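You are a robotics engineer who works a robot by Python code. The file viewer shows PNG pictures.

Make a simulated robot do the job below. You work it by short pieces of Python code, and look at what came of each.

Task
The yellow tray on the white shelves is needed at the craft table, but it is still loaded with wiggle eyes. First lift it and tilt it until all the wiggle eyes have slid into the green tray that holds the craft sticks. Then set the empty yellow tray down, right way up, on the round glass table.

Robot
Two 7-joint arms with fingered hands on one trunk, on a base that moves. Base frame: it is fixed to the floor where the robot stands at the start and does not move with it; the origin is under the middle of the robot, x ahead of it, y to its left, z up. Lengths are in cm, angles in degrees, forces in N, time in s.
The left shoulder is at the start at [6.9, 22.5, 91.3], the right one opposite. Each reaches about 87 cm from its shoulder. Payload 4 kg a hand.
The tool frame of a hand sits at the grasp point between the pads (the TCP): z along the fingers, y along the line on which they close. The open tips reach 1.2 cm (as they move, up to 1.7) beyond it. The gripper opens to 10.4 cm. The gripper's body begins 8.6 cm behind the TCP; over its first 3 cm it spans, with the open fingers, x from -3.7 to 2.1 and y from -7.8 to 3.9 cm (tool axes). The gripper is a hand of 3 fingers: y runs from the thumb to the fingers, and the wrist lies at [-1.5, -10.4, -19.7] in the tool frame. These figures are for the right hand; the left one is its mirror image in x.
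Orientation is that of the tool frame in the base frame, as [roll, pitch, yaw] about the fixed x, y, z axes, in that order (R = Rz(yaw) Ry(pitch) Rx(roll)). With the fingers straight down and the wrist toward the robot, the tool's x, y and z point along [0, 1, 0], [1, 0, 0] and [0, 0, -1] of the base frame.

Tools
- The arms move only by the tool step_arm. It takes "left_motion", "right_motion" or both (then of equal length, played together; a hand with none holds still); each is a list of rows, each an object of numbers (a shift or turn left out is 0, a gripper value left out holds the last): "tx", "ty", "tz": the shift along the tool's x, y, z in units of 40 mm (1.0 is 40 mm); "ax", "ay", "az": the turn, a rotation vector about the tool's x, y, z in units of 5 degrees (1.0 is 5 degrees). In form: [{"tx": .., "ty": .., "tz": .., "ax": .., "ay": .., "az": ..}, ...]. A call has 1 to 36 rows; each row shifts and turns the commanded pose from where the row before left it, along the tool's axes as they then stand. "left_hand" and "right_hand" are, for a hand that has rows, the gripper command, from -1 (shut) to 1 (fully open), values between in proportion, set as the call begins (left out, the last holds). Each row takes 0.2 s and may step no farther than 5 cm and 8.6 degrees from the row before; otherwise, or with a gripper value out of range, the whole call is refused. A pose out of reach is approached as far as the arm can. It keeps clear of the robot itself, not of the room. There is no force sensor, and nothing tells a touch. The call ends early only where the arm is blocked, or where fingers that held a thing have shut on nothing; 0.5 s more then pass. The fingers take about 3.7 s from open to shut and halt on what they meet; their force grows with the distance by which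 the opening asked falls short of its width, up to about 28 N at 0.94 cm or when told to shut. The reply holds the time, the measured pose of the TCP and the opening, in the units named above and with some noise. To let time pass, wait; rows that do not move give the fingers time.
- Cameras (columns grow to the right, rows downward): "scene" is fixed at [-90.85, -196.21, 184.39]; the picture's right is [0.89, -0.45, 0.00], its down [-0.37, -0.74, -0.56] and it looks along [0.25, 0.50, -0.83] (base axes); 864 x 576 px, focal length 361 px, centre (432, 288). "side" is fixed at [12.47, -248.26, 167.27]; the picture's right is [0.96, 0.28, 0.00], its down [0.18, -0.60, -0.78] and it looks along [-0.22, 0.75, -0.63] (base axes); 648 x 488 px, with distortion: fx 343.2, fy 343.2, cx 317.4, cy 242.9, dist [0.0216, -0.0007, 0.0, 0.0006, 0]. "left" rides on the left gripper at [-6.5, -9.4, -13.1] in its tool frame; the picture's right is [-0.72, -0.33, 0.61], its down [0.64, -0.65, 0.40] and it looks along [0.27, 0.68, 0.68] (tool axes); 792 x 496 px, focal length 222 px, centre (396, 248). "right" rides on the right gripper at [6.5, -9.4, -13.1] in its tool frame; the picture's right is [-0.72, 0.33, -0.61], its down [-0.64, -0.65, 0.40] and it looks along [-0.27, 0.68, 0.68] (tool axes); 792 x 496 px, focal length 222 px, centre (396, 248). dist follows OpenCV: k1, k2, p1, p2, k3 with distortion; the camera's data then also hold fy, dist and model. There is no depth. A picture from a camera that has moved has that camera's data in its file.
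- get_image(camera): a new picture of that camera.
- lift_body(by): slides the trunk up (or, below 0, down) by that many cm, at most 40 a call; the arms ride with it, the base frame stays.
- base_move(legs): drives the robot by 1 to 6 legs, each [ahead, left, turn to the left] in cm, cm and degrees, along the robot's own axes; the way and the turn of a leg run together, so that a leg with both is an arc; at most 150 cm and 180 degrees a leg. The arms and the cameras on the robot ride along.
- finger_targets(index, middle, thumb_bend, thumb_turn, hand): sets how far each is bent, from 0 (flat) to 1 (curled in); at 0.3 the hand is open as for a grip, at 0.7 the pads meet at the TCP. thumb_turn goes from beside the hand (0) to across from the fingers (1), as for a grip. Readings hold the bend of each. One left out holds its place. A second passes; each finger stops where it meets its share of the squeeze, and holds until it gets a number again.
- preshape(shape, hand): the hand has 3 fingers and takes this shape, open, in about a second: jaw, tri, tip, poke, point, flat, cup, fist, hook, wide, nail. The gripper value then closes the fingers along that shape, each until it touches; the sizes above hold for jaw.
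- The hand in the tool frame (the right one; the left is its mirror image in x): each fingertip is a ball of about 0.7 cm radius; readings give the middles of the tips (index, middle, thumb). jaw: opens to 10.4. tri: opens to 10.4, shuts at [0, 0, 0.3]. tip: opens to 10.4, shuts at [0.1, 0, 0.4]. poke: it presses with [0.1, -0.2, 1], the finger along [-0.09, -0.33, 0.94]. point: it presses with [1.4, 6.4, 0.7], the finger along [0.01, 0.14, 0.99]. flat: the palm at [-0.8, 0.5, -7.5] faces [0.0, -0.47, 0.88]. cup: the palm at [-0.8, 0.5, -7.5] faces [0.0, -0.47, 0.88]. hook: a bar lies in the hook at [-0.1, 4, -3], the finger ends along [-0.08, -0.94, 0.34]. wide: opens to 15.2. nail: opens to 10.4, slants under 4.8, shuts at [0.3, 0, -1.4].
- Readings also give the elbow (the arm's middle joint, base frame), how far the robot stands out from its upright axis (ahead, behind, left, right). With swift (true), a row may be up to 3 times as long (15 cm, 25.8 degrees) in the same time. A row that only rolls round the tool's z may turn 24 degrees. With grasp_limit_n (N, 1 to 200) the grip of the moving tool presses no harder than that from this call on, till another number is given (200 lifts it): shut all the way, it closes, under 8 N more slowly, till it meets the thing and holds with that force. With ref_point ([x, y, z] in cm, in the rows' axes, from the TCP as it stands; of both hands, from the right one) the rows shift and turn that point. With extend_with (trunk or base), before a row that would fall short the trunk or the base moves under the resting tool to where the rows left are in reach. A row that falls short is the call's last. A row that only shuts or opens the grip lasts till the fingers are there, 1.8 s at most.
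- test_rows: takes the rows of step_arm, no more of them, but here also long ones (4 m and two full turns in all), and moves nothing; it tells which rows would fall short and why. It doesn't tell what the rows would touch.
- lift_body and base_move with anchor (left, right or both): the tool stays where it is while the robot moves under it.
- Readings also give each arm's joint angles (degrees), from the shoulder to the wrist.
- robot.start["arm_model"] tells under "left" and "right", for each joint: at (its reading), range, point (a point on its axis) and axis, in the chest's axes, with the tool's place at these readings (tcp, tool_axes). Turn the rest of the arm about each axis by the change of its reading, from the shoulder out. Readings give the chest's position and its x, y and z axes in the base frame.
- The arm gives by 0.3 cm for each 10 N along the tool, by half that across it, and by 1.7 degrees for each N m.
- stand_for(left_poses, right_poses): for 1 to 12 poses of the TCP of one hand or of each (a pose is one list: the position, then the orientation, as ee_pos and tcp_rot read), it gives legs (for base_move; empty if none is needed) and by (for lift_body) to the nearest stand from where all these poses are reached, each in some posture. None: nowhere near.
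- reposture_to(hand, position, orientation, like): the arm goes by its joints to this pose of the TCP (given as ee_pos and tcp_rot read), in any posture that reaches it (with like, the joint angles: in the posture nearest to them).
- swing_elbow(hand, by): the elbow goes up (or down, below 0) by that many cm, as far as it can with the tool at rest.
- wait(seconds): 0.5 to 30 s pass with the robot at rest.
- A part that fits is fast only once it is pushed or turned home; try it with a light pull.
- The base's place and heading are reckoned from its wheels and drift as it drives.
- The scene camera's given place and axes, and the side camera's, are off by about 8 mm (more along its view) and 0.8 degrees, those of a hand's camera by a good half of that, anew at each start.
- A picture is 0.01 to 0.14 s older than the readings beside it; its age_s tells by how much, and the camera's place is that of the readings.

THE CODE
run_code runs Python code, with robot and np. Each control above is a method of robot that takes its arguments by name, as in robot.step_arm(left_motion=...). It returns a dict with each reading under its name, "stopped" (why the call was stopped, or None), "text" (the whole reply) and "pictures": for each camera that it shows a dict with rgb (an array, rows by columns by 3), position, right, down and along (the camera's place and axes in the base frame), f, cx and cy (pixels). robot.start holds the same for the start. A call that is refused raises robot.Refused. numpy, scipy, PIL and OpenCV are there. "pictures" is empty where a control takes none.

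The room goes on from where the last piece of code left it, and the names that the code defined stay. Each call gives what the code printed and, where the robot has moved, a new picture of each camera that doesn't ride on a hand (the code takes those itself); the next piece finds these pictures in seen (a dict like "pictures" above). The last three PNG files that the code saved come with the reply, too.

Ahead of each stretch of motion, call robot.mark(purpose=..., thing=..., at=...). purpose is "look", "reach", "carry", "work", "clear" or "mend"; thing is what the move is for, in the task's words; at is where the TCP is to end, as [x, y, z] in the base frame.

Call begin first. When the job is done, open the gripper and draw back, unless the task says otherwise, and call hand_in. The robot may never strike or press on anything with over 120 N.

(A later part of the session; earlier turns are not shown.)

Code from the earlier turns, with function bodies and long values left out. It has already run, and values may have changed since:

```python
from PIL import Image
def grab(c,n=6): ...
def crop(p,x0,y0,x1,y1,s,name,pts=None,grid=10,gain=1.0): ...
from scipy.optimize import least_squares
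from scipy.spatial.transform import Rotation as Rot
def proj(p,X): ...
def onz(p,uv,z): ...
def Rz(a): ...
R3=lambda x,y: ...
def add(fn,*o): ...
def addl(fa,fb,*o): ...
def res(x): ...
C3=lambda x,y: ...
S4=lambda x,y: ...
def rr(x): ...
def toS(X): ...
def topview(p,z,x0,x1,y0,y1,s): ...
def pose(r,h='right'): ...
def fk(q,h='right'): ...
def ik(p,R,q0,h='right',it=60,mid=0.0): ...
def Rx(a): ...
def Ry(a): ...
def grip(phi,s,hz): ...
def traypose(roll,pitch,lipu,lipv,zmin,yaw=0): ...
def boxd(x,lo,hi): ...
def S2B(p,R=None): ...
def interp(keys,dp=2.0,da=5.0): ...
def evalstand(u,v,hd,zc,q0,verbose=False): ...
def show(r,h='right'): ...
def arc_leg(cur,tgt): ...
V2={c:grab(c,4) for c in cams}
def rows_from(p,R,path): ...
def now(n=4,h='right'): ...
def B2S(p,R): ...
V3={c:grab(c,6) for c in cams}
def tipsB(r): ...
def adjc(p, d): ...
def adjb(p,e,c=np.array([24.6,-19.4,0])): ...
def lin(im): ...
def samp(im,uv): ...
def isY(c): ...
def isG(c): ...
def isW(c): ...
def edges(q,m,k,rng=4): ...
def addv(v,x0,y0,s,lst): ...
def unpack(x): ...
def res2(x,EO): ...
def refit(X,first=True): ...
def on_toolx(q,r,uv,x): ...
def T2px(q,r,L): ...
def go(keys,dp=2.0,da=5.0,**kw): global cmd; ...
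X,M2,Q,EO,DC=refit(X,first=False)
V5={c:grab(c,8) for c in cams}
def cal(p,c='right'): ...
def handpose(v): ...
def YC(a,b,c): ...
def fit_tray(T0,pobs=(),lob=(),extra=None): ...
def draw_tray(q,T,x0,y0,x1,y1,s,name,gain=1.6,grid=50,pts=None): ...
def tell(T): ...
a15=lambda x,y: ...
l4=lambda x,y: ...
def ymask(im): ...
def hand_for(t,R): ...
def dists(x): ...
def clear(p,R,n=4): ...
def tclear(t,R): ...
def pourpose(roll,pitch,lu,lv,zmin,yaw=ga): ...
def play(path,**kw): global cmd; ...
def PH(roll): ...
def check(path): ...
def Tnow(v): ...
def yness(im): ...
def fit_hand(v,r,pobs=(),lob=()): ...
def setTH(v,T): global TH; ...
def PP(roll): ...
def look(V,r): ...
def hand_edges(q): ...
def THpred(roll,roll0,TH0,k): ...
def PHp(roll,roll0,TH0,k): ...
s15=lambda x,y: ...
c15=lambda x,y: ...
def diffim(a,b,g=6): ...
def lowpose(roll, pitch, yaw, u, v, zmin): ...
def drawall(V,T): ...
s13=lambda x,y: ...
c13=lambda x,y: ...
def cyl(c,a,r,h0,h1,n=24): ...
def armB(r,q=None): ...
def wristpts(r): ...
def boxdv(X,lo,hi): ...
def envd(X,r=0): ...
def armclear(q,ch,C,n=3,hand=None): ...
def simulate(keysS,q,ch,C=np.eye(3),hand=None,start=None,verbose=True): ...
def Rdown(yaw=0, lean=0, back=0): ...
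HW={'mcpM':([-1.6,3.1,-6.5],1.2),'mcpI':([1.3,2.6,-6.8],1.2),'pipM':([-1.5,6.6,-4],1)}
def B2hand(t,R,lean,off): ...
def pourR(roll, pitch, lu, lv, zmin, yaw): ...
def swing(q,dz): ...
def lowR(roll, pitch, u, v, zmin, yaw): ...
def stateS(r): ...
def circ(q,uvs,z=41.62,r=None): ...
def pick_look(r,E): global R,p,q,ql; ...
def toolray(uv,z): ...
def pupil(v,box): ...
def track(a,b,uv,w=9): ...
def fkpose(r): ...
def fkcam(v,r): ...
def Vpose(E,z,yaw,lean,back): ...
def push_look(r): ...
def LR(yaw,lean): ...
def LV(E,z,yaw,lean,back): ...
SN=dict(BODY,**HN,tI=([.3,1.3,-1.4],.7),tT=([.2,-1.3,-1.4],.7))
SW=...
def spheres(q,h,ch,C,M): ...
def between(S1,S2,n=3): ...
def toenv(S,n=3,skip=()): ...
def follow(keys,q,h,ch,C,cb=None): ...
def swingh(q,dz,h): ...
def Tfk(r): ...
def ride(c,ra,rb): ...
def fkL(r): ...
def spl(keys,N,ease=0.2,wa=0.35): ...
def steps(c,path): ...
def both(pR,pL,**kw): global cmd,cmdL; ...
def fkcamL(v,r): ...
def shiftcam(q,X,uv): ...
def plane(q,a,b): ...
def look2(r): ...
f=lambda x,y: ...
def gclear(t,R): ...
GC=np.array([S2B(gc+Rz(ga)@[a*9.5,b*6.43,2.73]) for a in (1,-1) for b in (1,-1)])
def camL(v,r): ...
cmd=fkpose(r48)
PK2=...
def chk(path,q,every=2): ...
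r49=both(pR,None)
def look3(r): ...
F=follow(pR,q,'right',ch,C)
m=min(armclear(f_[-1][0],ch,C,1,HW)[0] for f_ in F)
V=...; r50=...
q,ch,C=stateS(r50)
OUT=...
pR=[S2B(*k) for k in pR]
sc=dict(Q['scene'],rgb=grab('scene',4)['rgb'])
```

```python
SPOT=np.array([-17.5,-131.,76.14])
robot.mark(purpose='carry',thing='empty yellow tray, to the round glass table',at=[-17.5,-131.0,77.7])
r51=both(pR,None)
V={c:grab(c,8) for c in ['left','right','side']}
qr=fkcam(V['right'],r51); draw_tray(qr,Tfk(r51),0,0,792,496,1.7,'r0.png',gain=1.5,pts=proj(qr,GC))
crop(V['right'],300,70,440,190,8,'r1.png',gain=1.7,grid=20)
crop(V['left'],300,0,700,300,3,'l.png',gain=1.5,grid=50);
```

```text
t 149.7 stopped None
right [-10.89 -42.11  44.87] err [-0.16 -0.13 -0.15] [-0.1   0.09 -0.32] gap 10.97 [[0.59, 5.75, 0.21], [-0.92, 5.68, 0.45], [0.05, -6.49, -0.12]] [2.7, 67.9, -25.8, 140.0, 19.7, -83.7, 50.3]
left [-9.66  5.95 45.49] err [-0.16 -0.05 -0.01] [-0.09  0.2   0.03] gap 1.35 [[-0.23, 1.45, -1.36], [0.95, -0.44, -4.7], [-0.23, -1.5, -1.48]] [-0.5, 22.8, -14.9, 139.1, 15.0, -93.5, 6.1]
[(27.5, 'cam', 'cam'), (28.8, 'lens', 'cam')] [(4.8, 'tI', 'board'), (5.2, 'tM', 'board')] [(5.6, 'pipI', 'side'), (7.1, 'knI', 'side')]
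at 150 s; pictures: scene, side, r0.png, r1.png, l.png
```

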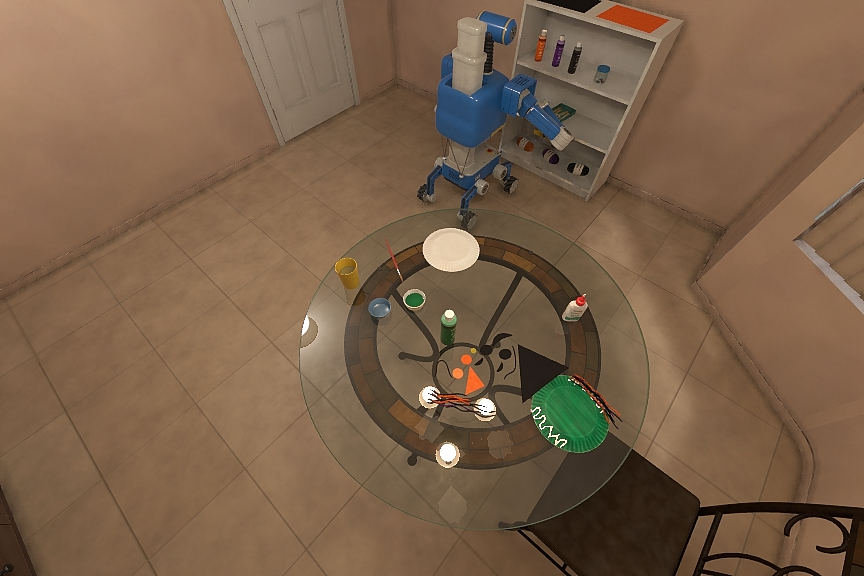

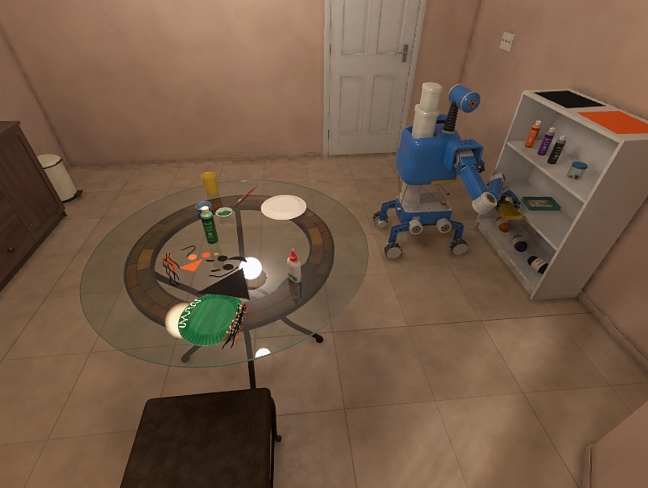

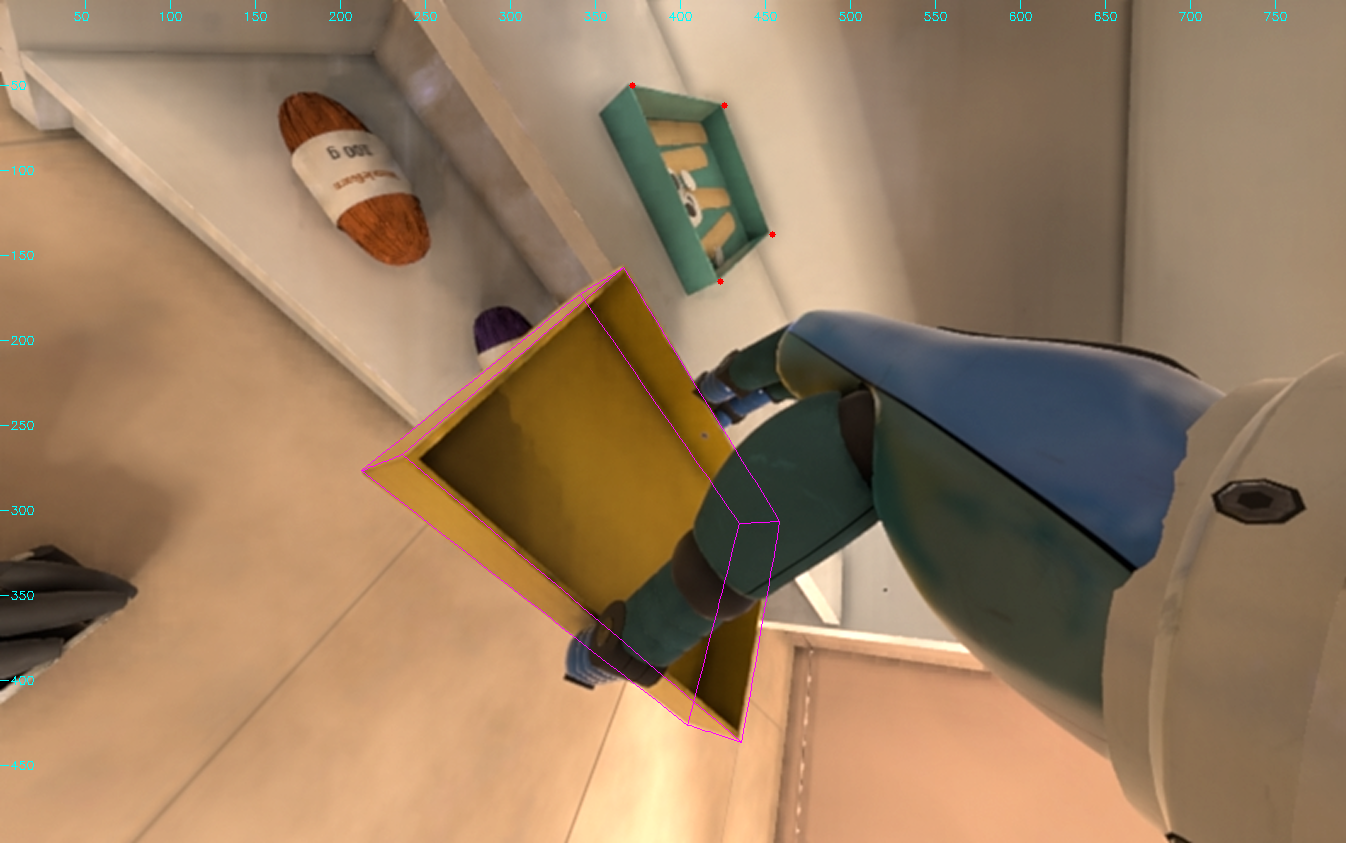

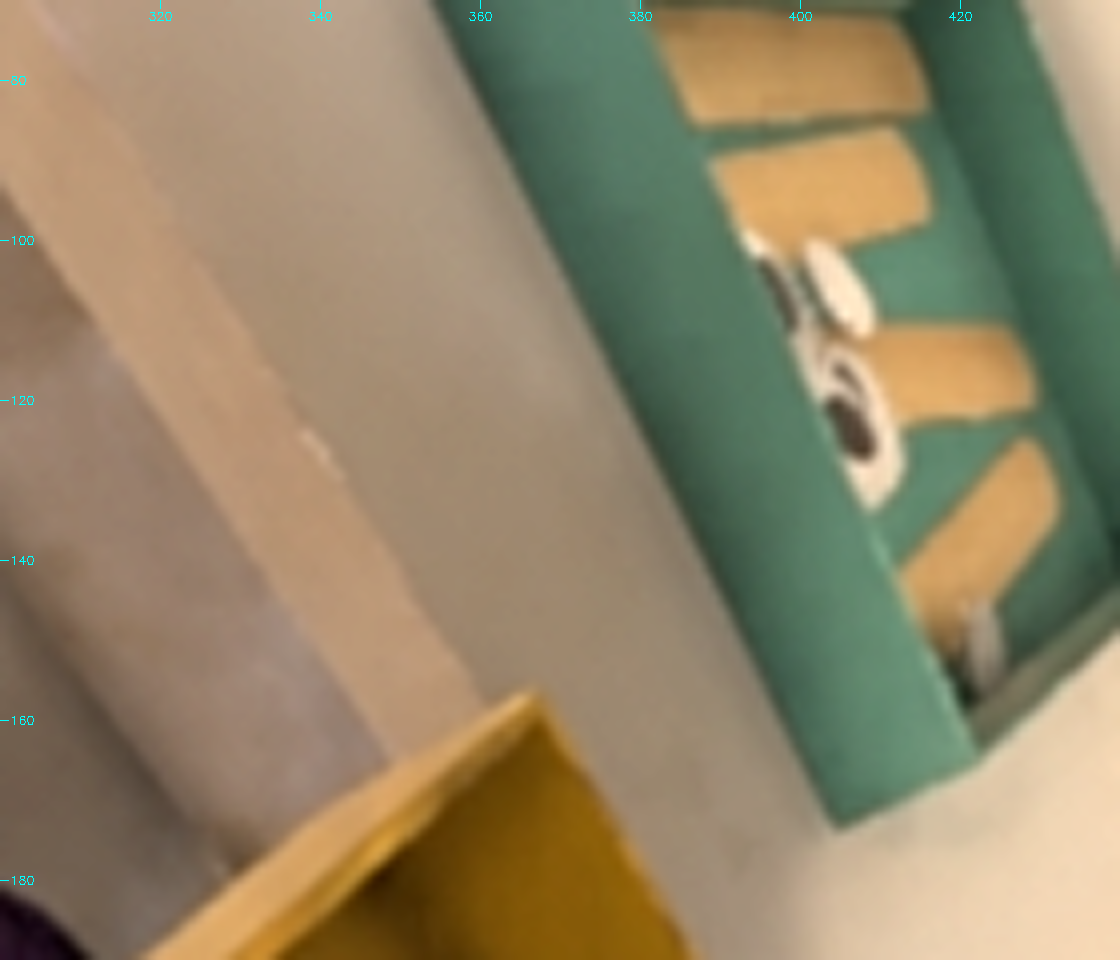

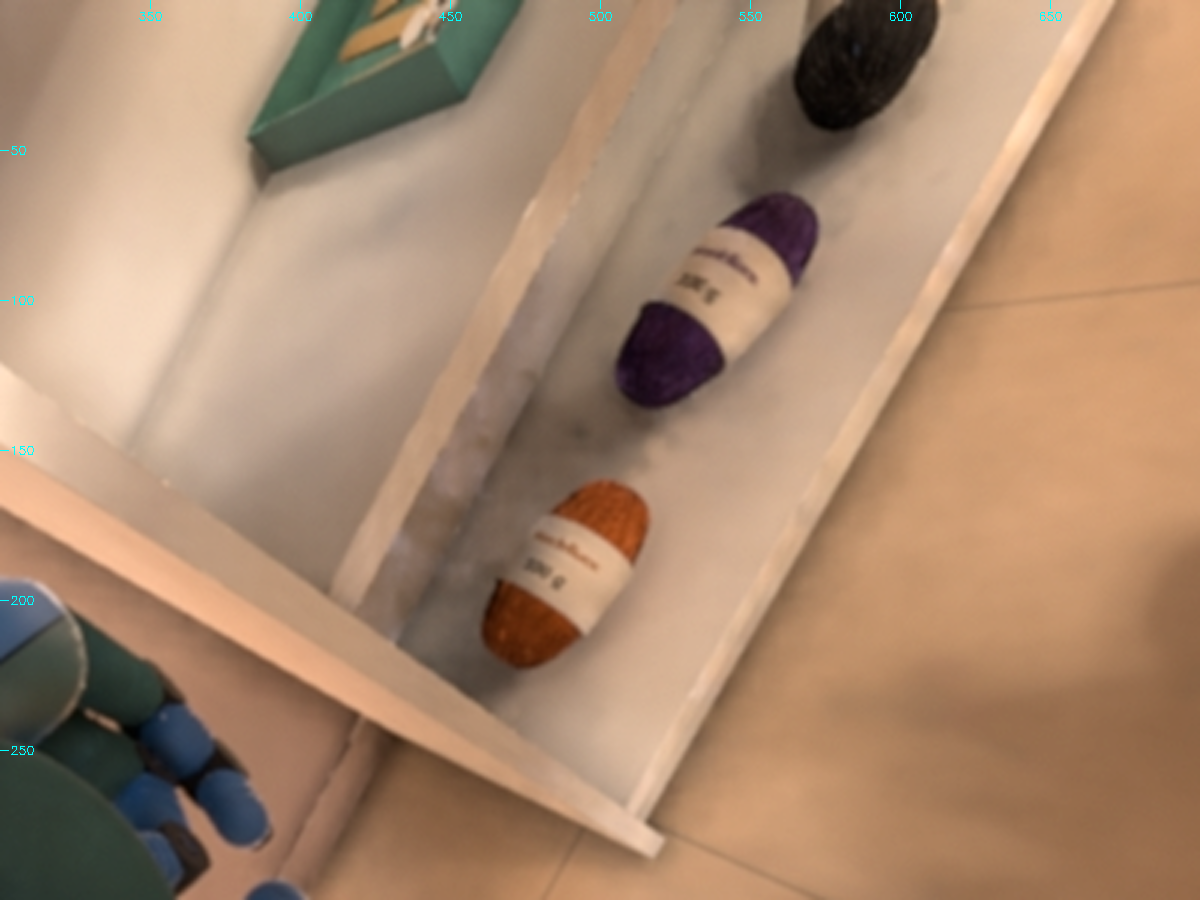

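```python
L=[]
for k,v in list(globals().items()):
    if isinstance(v,dict):
        if 'rgb' in v and v['rgb'].shape[1]==792: L.append((k,v))
        else:
            for kk,vv in v.items():
                if isinstance(vv,dict) and 'rgb' in vv and vv['rgb'].shape[1]==792: L.append((k+':'+str(kk),vv))
for k,v in L: print(k,toS(v['position']))
```

```text
P:left [-36.64  16.61  72.42]
P:right [-41.2  -10.57  77.49]
P0:left [-36.64  16.61  72.42]
P0:right [-41.2  -10.57  77.49]
Q0:left [-36.63  17.    72.42]
Q0:right [-41.33 -10.9   77.4 ]
V1:left [-36.56  16.71  58.44]
V1:right [-41.22 -10.66  63.71]
V2:left [-21.67   1.78  58.51]
V2:right [-16.45 -25.54  63.6 ]
V3:left [-21.67   1.74  58.5 ]
V3:right [  1.28 -12.79  62.41]
Q:r0 [-41.25 -11.34  77.36]
Q:l0 [-36.68  16.52  72.58]
Q:r1 [-41.27 -11.41  63.55]
Q:l1 [-36.58  16.62  58.61]
Q:r2 [-16.3  -25.94  63.48]
Q:l2 [-21.78   2.05  58.68]
Q:r3 [  1.21 -12.99  61.97]
Q:r4 [ 10.42 -12.06  58.85]
V4:left [-21.67   1.74  58.5 ]
V4:right [ 10.51 -11.9   59.25]
V5:left [-21.67   1.74  58.5 ]
V5:right [ 11.84 -11.26  56.21]
v:left [-10.04   2.68  58.46]
v:right [ 11.01 -20.59  53.73]
V6:left [-21.69   1.76  58.51]
V6:right [ 11.66 -11.55  56.18]
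V7:left [-21.67   1.74  58.49]
V7:right [ 10.87 -12.64  61.13]
qr [-20.06 -32.5   55.48]
ql [-21.2    1.71  57.77]
V8 [ 10.87 -12.62  61.13]
V9 [  8.53 -42.24  63.69]
V10:left [-21.74   1.72  58.39]
V10:right [ 11.24 -25.52  59.83]
V11:left [-21.74   1.72  58.4 ]
V11:right [  9.09 -24.54  54.06]
V12:left [-21.74   1.71  58.4 ]
V12:right [  8.74 -27.05  50.3 ]
V13:left [-21.75   1.68  58.4 ]
V13:right [  6.79 -42.16  51.09]
V14:left [-21.75   1.68  58.4 ]
V14:right [  1.01 -49.64  49.42]
V15:left [-21.75   1.7   58.4 ]
V15:right [ -1.61 -47.02  56.53]
V16:left [-21.74   1.69  58.4 ]
V16:right [ -8.   -45.46  61.34]
q15 [ -1.68 -47.44  56.38]
q16 [ -7.83 -45.84  61.19]
V17:left [-21.75   1.72  58.4 ]
V17:right [ -3.46 -21.56  56.5 ]
V18:left [-9.91  2.64 58.57]
V18:right [  8.42 -20.41  56.72]
V19:left [-10.03   2.68  58.45]
V19:right [ 10.94 -20.62  54.49]
V20:left [-10.02   2.67  58.45]
V20:right [ 11.09 -20.54  53.58]
V21:left [-10.04   2.68  58.46]
V21:right [ 11.01 -20.59  53.73]
V22:left [-10.02   2.67  58.45]
V22:right [ 11.15 -20.55  53.61]
V23:left [-10.04   2.68  58.46]
V23:right [ 10.86 -20.82  53.23]
V24:left [-10.07   2.69  58.46]
V24:right [ 10.85 -20.84  53.23]
V25:left [-10.05   2.68  58.47]
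V25:right [ 11.04 -20.86  53.09]
V26:left [-10.03   2.68  58.46]
V26:right [ 10.93 -20.89  56.24]
V27:left [-10.04   2.67  58.46]
V27:right [ 10.61 -21.26  53.35]
V28:left [-10.06   2.68  58.47]
V28:right [ 10.54 -21.37  53.23]
V29:left [-10.02   2.67  58.46]
V29:right [ 10.69 -21.29  54.47]
V30:left [-10.04   2.67  58.47]
V30:right [ 11.07 -26.18  50.35]
V31:left [-10.05   2.67  58.46]
V31:right [  1.58 -26.12  50.4 ]
V32:left [-10.04   2.66  58.46]
V32:right [ -6.88 -25.75  50.43]
V33:left [-10.04   2.68  58.46]
V33:right [ 16.24 -29.61  49.51]
V:left [-21.15   1.96  57.75]
V:right [-20.18 -31.98  55.4 ]
V40 [  0.33 -45.5   53.3 ]
V41 [ -0.25 -45.46  55.38]
Vl [-19.93  -2.22  58.41]
ql2 [ -8.96 -11.62  51.94]
qr2 [-22.7  -30.15  44.19]
at 150 s; pictures: none, as the robot has not moved
```

```python
crop(V3['right'],250,150,600,496,3,'a.png',gain=1.7,grid=50); crop(V5['right'],250,150,600,496,3,'b.png',gain=1.7,grid=50)
uv=proj(Q['r2'],S2B(np.array([19,-17,42.])))[0].astype(int); print(uv)
crop(V2['right'],uv[0]-70,max(0,uv[1]-60),uv[0]+70,uv[1]+60,8,'c.png',gain=1.7,grid=50);
```

```text
[346 126]
at 150 s; pictures: a.png, b.png, c.png
```

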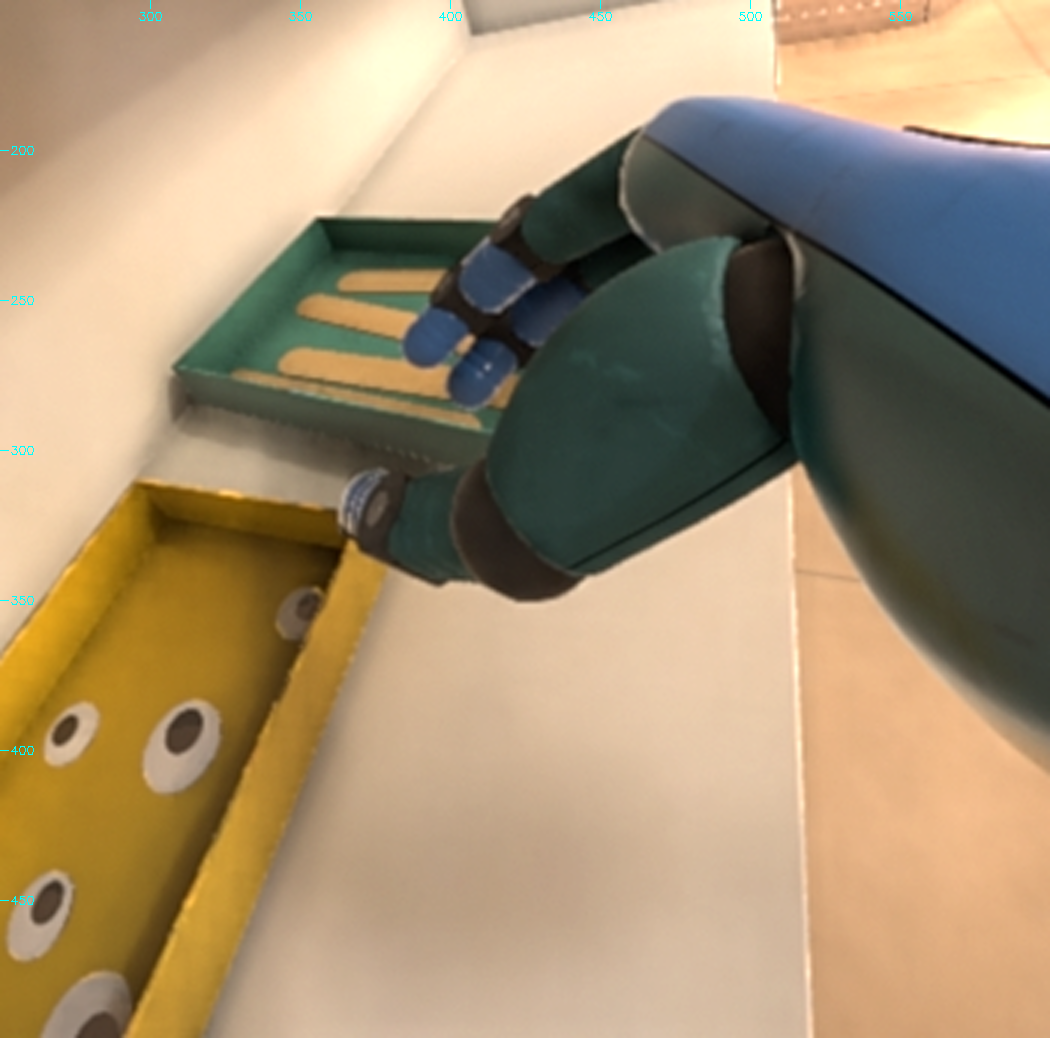

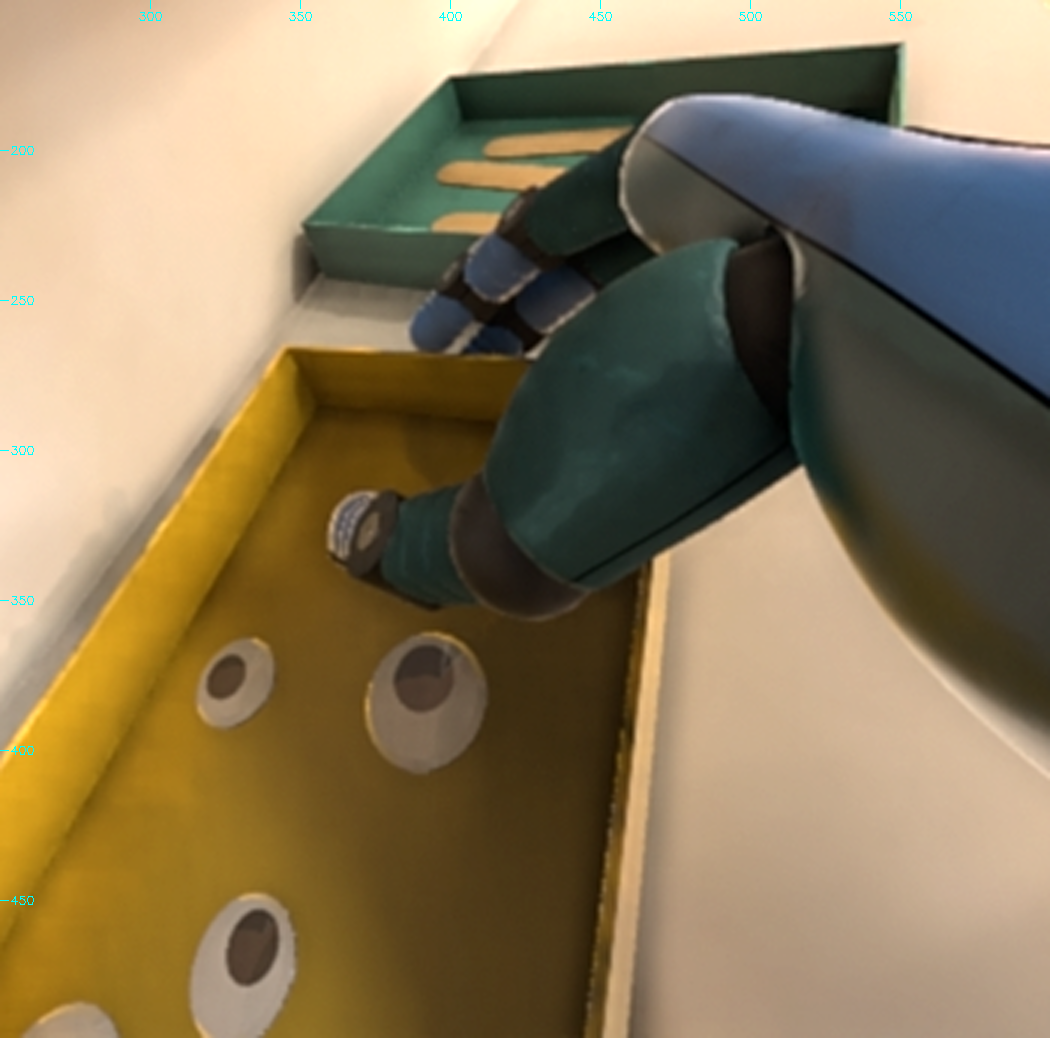

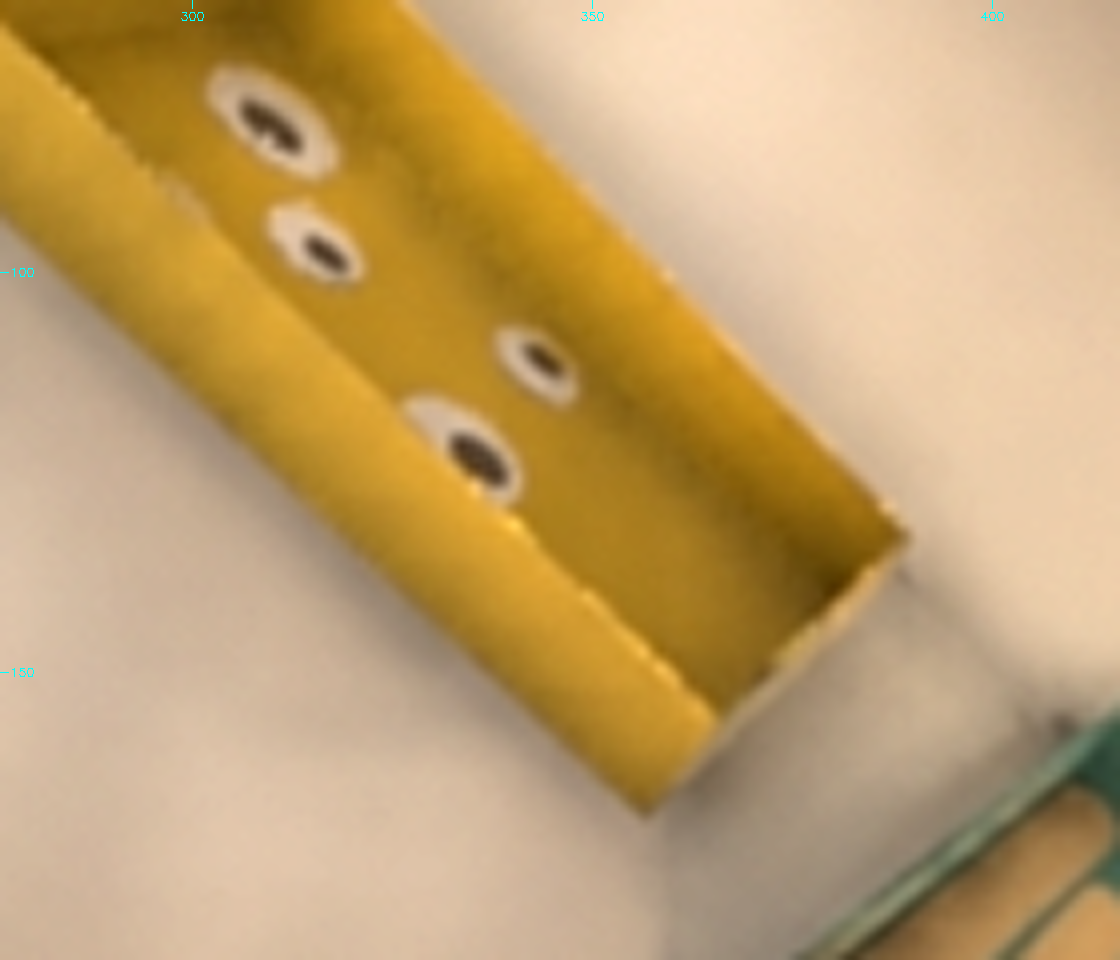

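```python
cur=r51['robot x, y, heading']; H=-92
tgt=np.r_[(SPOT-Rz(H)@[60,-27,0])[:2],H]; way=np.r_[tgt[:2]-(Rz(H)@[34,0,0])[:2],H]
legs=[arc_leg(cur,way),arc_leg(way,tgt)]; print(tgt,way,legs,np.linalg.norm(tgt[:2]-[-52.75,-150.55])-56.6)
# swept check in the robot's own frame
Sp=spheres(r51['right_joint angles'],'right',np.array([0,0,116.1]),np.eye(3),SW)+spheres(r51['left_joint angles'],'left',np.array([0,0,116.1]),np.eye(3),SN)
Sp+=[('base',np.array([a*27,b*27,5.]),8) for a in (1,-1) for b in (1,-1)]
x=np.array(cur,float); ms=[];mt=[]
for lg in legs:
    for i in range(100):
        x[:2]+=(Rz(x[2]+lg[2]/200)@[lg[0]/100,lg[1]/100,0])[:2]; x[2]+=lg[2]/100
        for k,c,r in Sp:
            w=Rz(x[2])@c+[x[0],x[1],0]; ms.append((round(float(boxd(toS(w),[0,-80,0],[29,0,107])-r),1),k,i))
            d=np.linalg.norm(w[:2]-[-52.75,-150.55])-56.6; mt.append((round(float(np.hypot(max(d,0),max(w[2]-76.2,0))-r),1),k))
print(x,min(ms),min(mt),min(m for m in mt if m[1] in('base','elbow')))
if min(ms)[0]>2.5 and min(mt)[0]>4:
    r52=robot.lift_body(by=39); show(r52)
    if not r52['stopped']:
        r53=robot.base_move(legs=legs); show(r53)
        V={c:grab(c,8) for c in ['left','right','side','scene']}
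        draw_tray(fkcam(V['right'],r53),Tfk(r53),0,0,792,496,1.6,'r0.png',gain=1.5); tell(Tfk(r53))
```

```text
[ 11.58 -71.98 -92.  ] [ 12.76 -38.   -92.  ] [[-3.268621779734573, -24.81566965108246, -112.5], [33.99999999999999, 1.8905089930613098e-16, 0.0]] 44.94534844984479
[ 11.58 -71.98 -92.  ] (3.9, 'knM', 9) (-0.7, 'base') (-0.7, 'base')
at 150 s; pictures: none, as the robot has not moved
```

```python
m2=min(m for m in mt if m[1]!='base'); print(m2,min(m for m in mt if m[1]=='elbow'),min(np.linalg.norm((Rz(H)@c)[:2]+tgt[:2]-[-20,-133])-r for k,c,r in Sp if k=='base'))
if m2[0]>4:
    r52=robot.lift_body(by=39); show(r52)
    if not r52['stopped']:
        r53=robot.base_move(legs=[[round(v,2) for v in l] for l in legs]); show(r53)
        V={c:grab(c,8) for c in ['left','right','side','scene']}
        draw_tray(fkcam(V['right'],r53),Tfk(r53),0,0,792,496,1.6,'r0.png',gain=1.5); print(Tfk(r53))
```

```text
(6.6, 'tI') (23.9, 'elbow') 27.169987292042528
t 154.8 stopped None
   right_ee_pos [77.46, -36.67, 83.69]
   right_tcp_rot [-179.5, 17.0, 111.2]
   right_finger_gap 10.97
   right_bend [0.31, 0.32, 0.2, 0.97]
   right_fingertips [[0.61, 5.9, 0.21], [-1.06, 5.64, 0.53], [0.04, -6.44, -0.05]]
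   right_joint angles [3.0, 68.3, -26.4, 139.9, 19.7, -83.5, 50.9]
   robot x, y, heading [27.28, -22.56, 20.5]
   chest position [27.82, -22.28, 116.13]
   in shelf frame [-10.74 -42.17  83.69]
t 162.0 stopped None
   right_ee_pos [-17.94, -112.81, 83.7]
   right_tcp_rot [-179.5, 17.0, 0.3]
   right_finger_gap 10.97
   right_bend [0.31, 0.32, 0.2, 0.97]
   right_fingertips [[0.61, 5.9, 0.21], [-1.06, 5.64, 0.53], [0.04, -6.44, -0.05]]
   right_joint angles [3.0, 68.4, -26.3, 140.0, 19.9, -83.6, 50.9]
   robot x, y, heading [12.79, -71.31, -90.4]
   chest position [13.04, -71.54, 116.09]
   in shelf frame [-127.24  -78.6    83.7 ]
(array([ -18.03, -112.07,   82.31]), array([[-0.  ,  1.  ,  0.  ],
       [-1.  , -0.  , -0.01],
       [-0.01, -0.  ,  1.  ]]))
at 162 s; pictures: scene, side, r0.png
```

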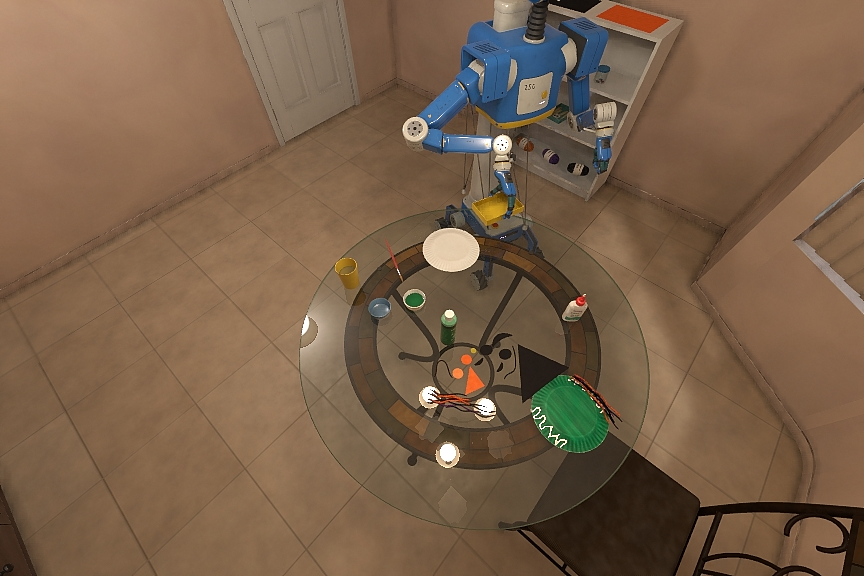

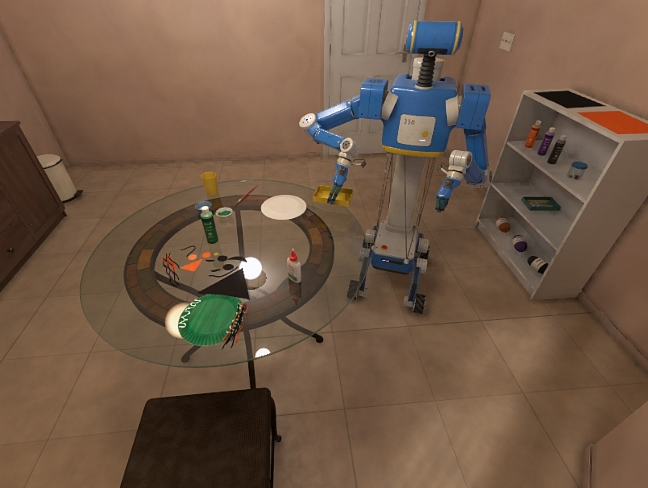

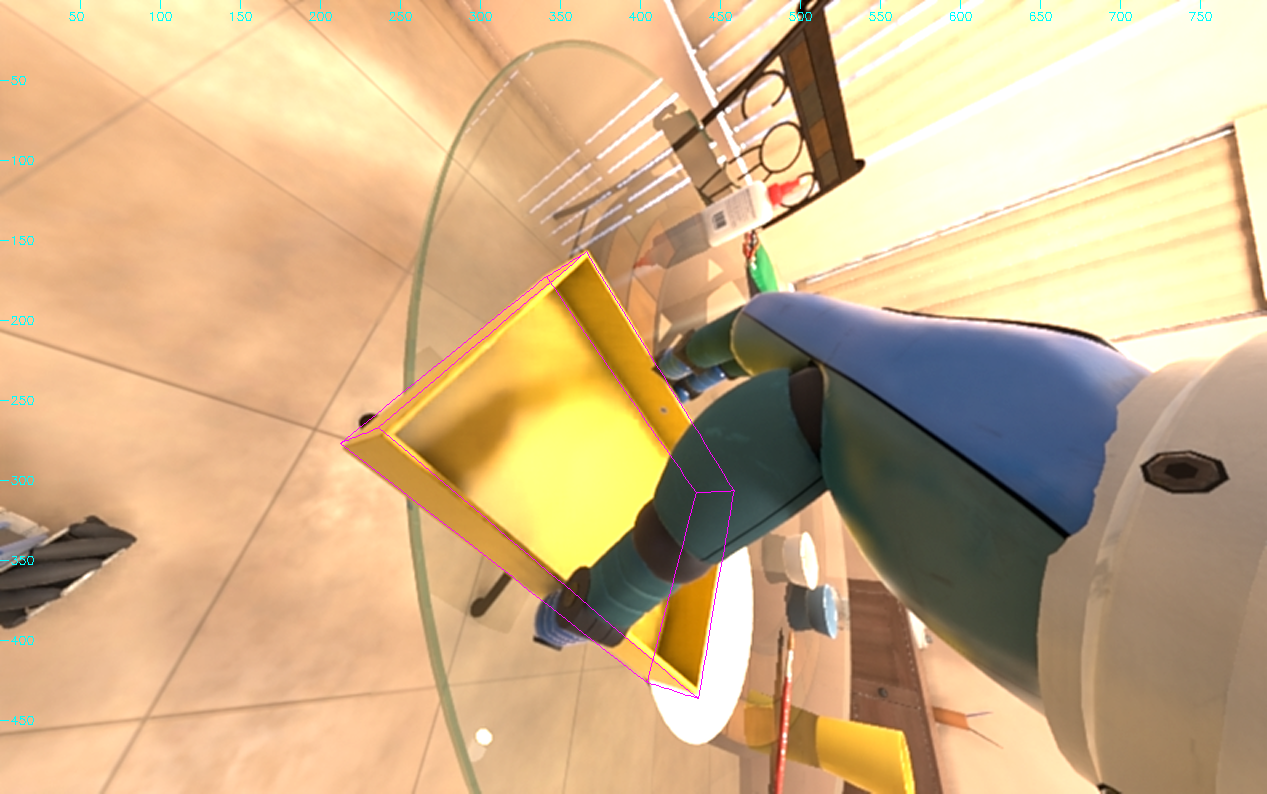

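```python
sc=dict(Q['scene'],rgb=V['scene']['rgb']); sd=dict(Q['side'],rgb=V['side']['rgb']); T=Tfk(r53)
draw_tray(sc,T,455,175,545,240,11,'a.png',gain=1.5,grid=10); draw_tray(sd,T,300,170,370,220,14,'b.png',gain=1.5,grid=10)
qr=fkcam(V['right'],r53); a_=np.radians(np.arange(-60,130,4)); RIM=np.c_[-52.75+56.6*np.cos(a_),-150.55+56.6*np.sin(a_),np.full(len(a_),76.14)]
b_=np.radians(np.arange(0,360,20)); PL=np.c_[-43+11.3*np.cos(b_),-117.5+11.3*np.sin(b_),np.full(len(b_),76.14)]
crop(qr,200,0,600,496,2.4,'c.png',gain=1.1,grid=50,pts=proj(qr,np.vstack([RIM,[[-21.5,-162.5,91],[-21.5,-162.5,76.14]]])));
```

```text
at 162 s; pictures: a.png, b.png, c.png
```

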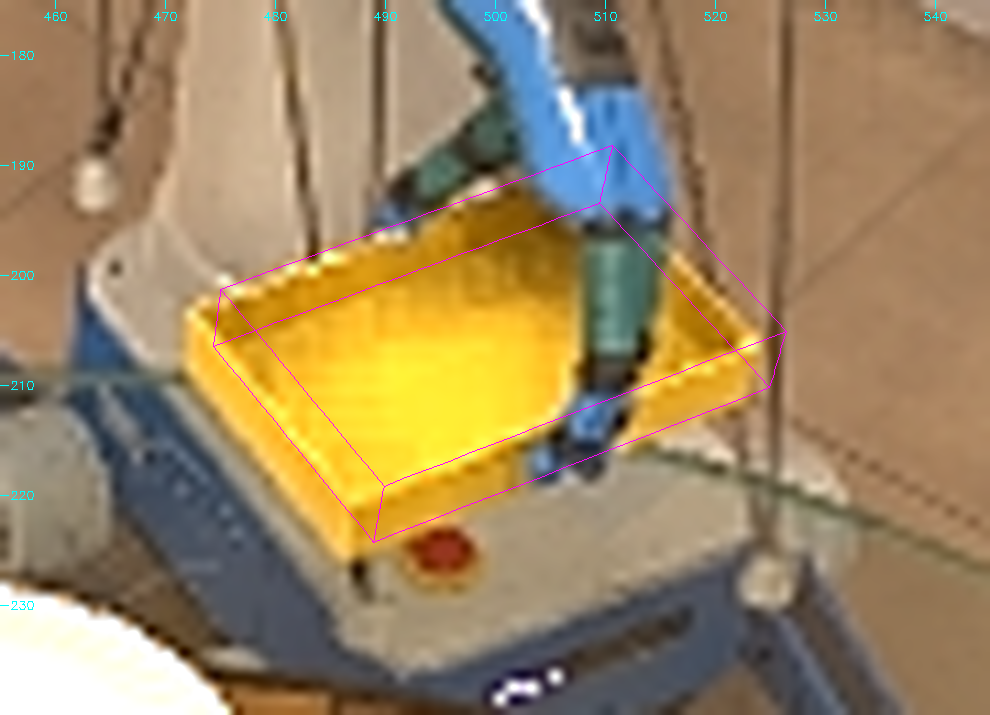

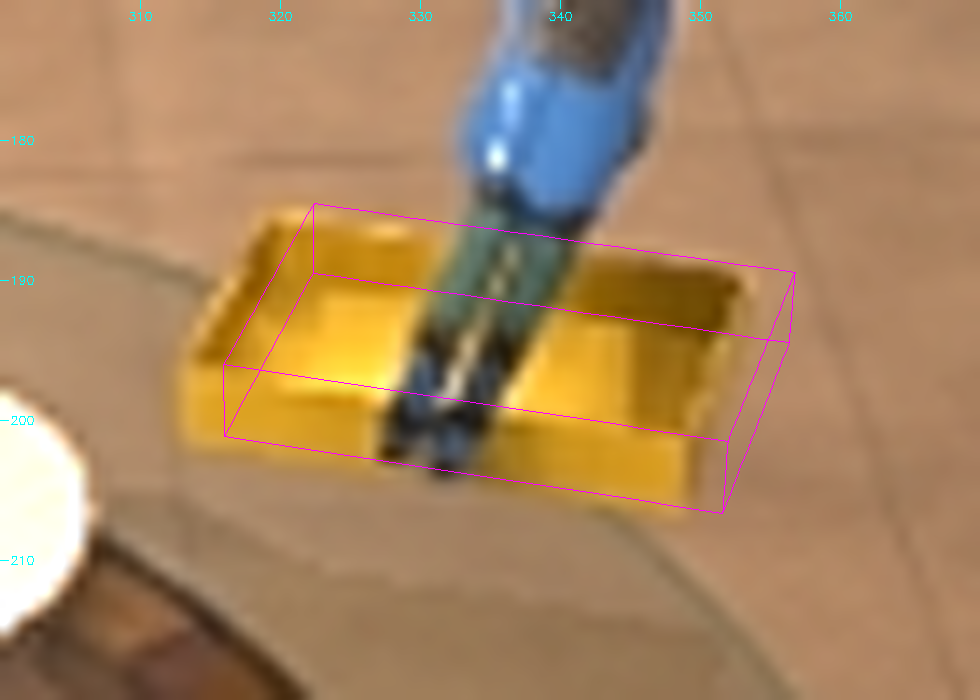

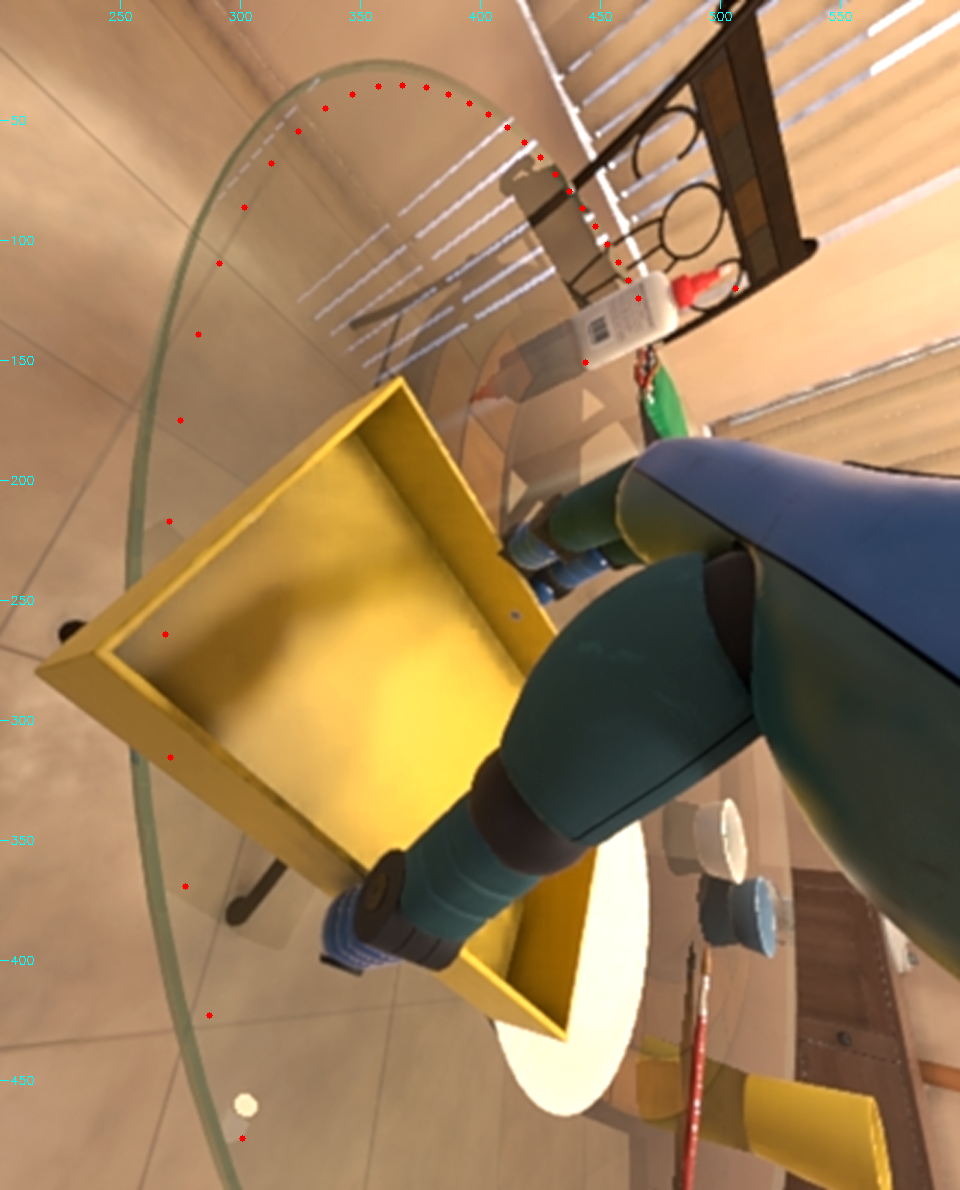

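```python
fa=lambda x,y:np.array([455+x/11,175+y/11]); fb=lambda x,y:np.array([300+x/14,170+y/14])
pobs=[(sc,fa(188,311),YC(-1,-1,1)),(sc,fa(347,563),YC(1,-1,0)),(sc,fa(764,346),YC(1,1,1)),
      (sd,fb(270,211),YC(-1,-1,1)),(sd,fb(181,443),YC(1,-1,0)),(sd,fb(686,519),YC(1,1,0)),(sd,fb(756,273),YC(-1,1,1))]
Tw=fit_tray(T,pobs); print(Tw[0],Tw[0]-T[0],Rot.from_matrix(Tw[1]).as_euler('xyz',degrees=True),Rot.from_matrix(T[1]).as_euler('xyz',degrees=True))
fc=lambda x,y:np.array([200+x/2.4,y/2.4])
E=[fc(*e) for e in [(243,1185),(198,1040),(162,880),(148,770),(140,560),(150,420),(180,290),(232,170),(300,88),(380,60),(460,80),(520,128),(570,182),(797,930),(793,1060)]]
def fr(x): return [ (np.linalg.norm(onz(qr,e,x[2])[:2]-x[:2])-56.6)*(qr['position'][2]-x[2])/np.linalg.norm(onz(qr,e,x[2])-qr['position'])**2*222 for e in E]
s=least_squares(fr,[-51.3,-150,76.1],loss='soft_l1'); print(s.x,s.fun)
```

```text
res [ 0.41  0.11  0.1   0.14 -0.43  0.17  0.23 -0.1   0.3  -0.1  -0.17 -0.37 -0.16  0.05]
[ -19.32 -112.35   82.12] [-1.28 -0.28 -0.2 ] [  0.28   0.1  -89.58] [ -0.04   0.32 -90.1 ]
[ -51.37 -150.81   76.27] [-0.15 -0.35  0.14  0.05  0.16  0.48 -0.21 -0.49 -0.15 -0.05  0.15 -0.16  0.11  0.77 -0.15]
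at 162 s; pictures: none, as the robot has not moved
```

```python
cmd=fkpose(r53); RT=Rz(-90); P0_=np.array([-18.5,-134.,76.3])
hp=hand_for(P0_,RT)
robot.mark(purpose='carry',thing='empty yellow tray, onto the round glass table',at=[float(x) for x in hp[0]])
path=spl([cmd,hand_for(P0_+[0.1,6,4.8],RT),hand_for(P0_+[0,0.6,2.2],RT),hand_for(P0_+[0,0,0.7],RT)],14,ease=.25)+[hand_for(P0_+[0,0,z],RT) for z in (0.4,0.18,0)]
print(steps(cmd,path))
r54=play(path); T=Tfk(r54); print(T[0],Rot.from_matrix(T[1]).as_euler('xyz',degrees=True))
V={c:grab(c,8) for c in ['left','right','side','scene']}
draw_tray(fkcam(V['right'],r54),T,150,100,550,496,2.6,'r0.png',gain=1.1)
ql=fkcamL(V['left'],r54); uv=proj(ql,T[0])[0].astype(int); print(uv)
crop(V['left'],0,0,792,496,1.5,'l.png',grid=50)
crop(V['side'],290,195,380,260,11,'b.png',gain=1.4);
```

```text
(np.float64(2.2257839960512764), np.float64(0.0612010261413922))
t 165.8 stopped None
   right_ee_pos [-18.4, -134.65, 77.89]
   right_tcp_rot [-179.8, 17.3, 0.3]
   right_finger_gap 10.97
   right_bend [0.31, 0.32, 0.2, 0.97]
   right_fingertips [[0.61, 5.9, 0.21], [-1.06, 5.64, 0.53], [0.04, -6.44, -0.05]]
   right_joint angles [31.3, 47.0, -36.9, 91.6, 21.2, -69.1, 34.4]
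   robot x, y, heading [12.79, -71.3, -90.4]
   chest position [13.14, -71.36, 116.05]
   in shelf frame [-135.57  -98.79   77.89]
   err [ 0.08 -0.08  0.07] [ 0.11  0.3  -0.04]
[ -18.36 -133.85   76.43] [ -0.18  -0.06 -90.02]
[511 -36]
at 166 s; pictures: scene, side, r0.png, l.png, b.png
```

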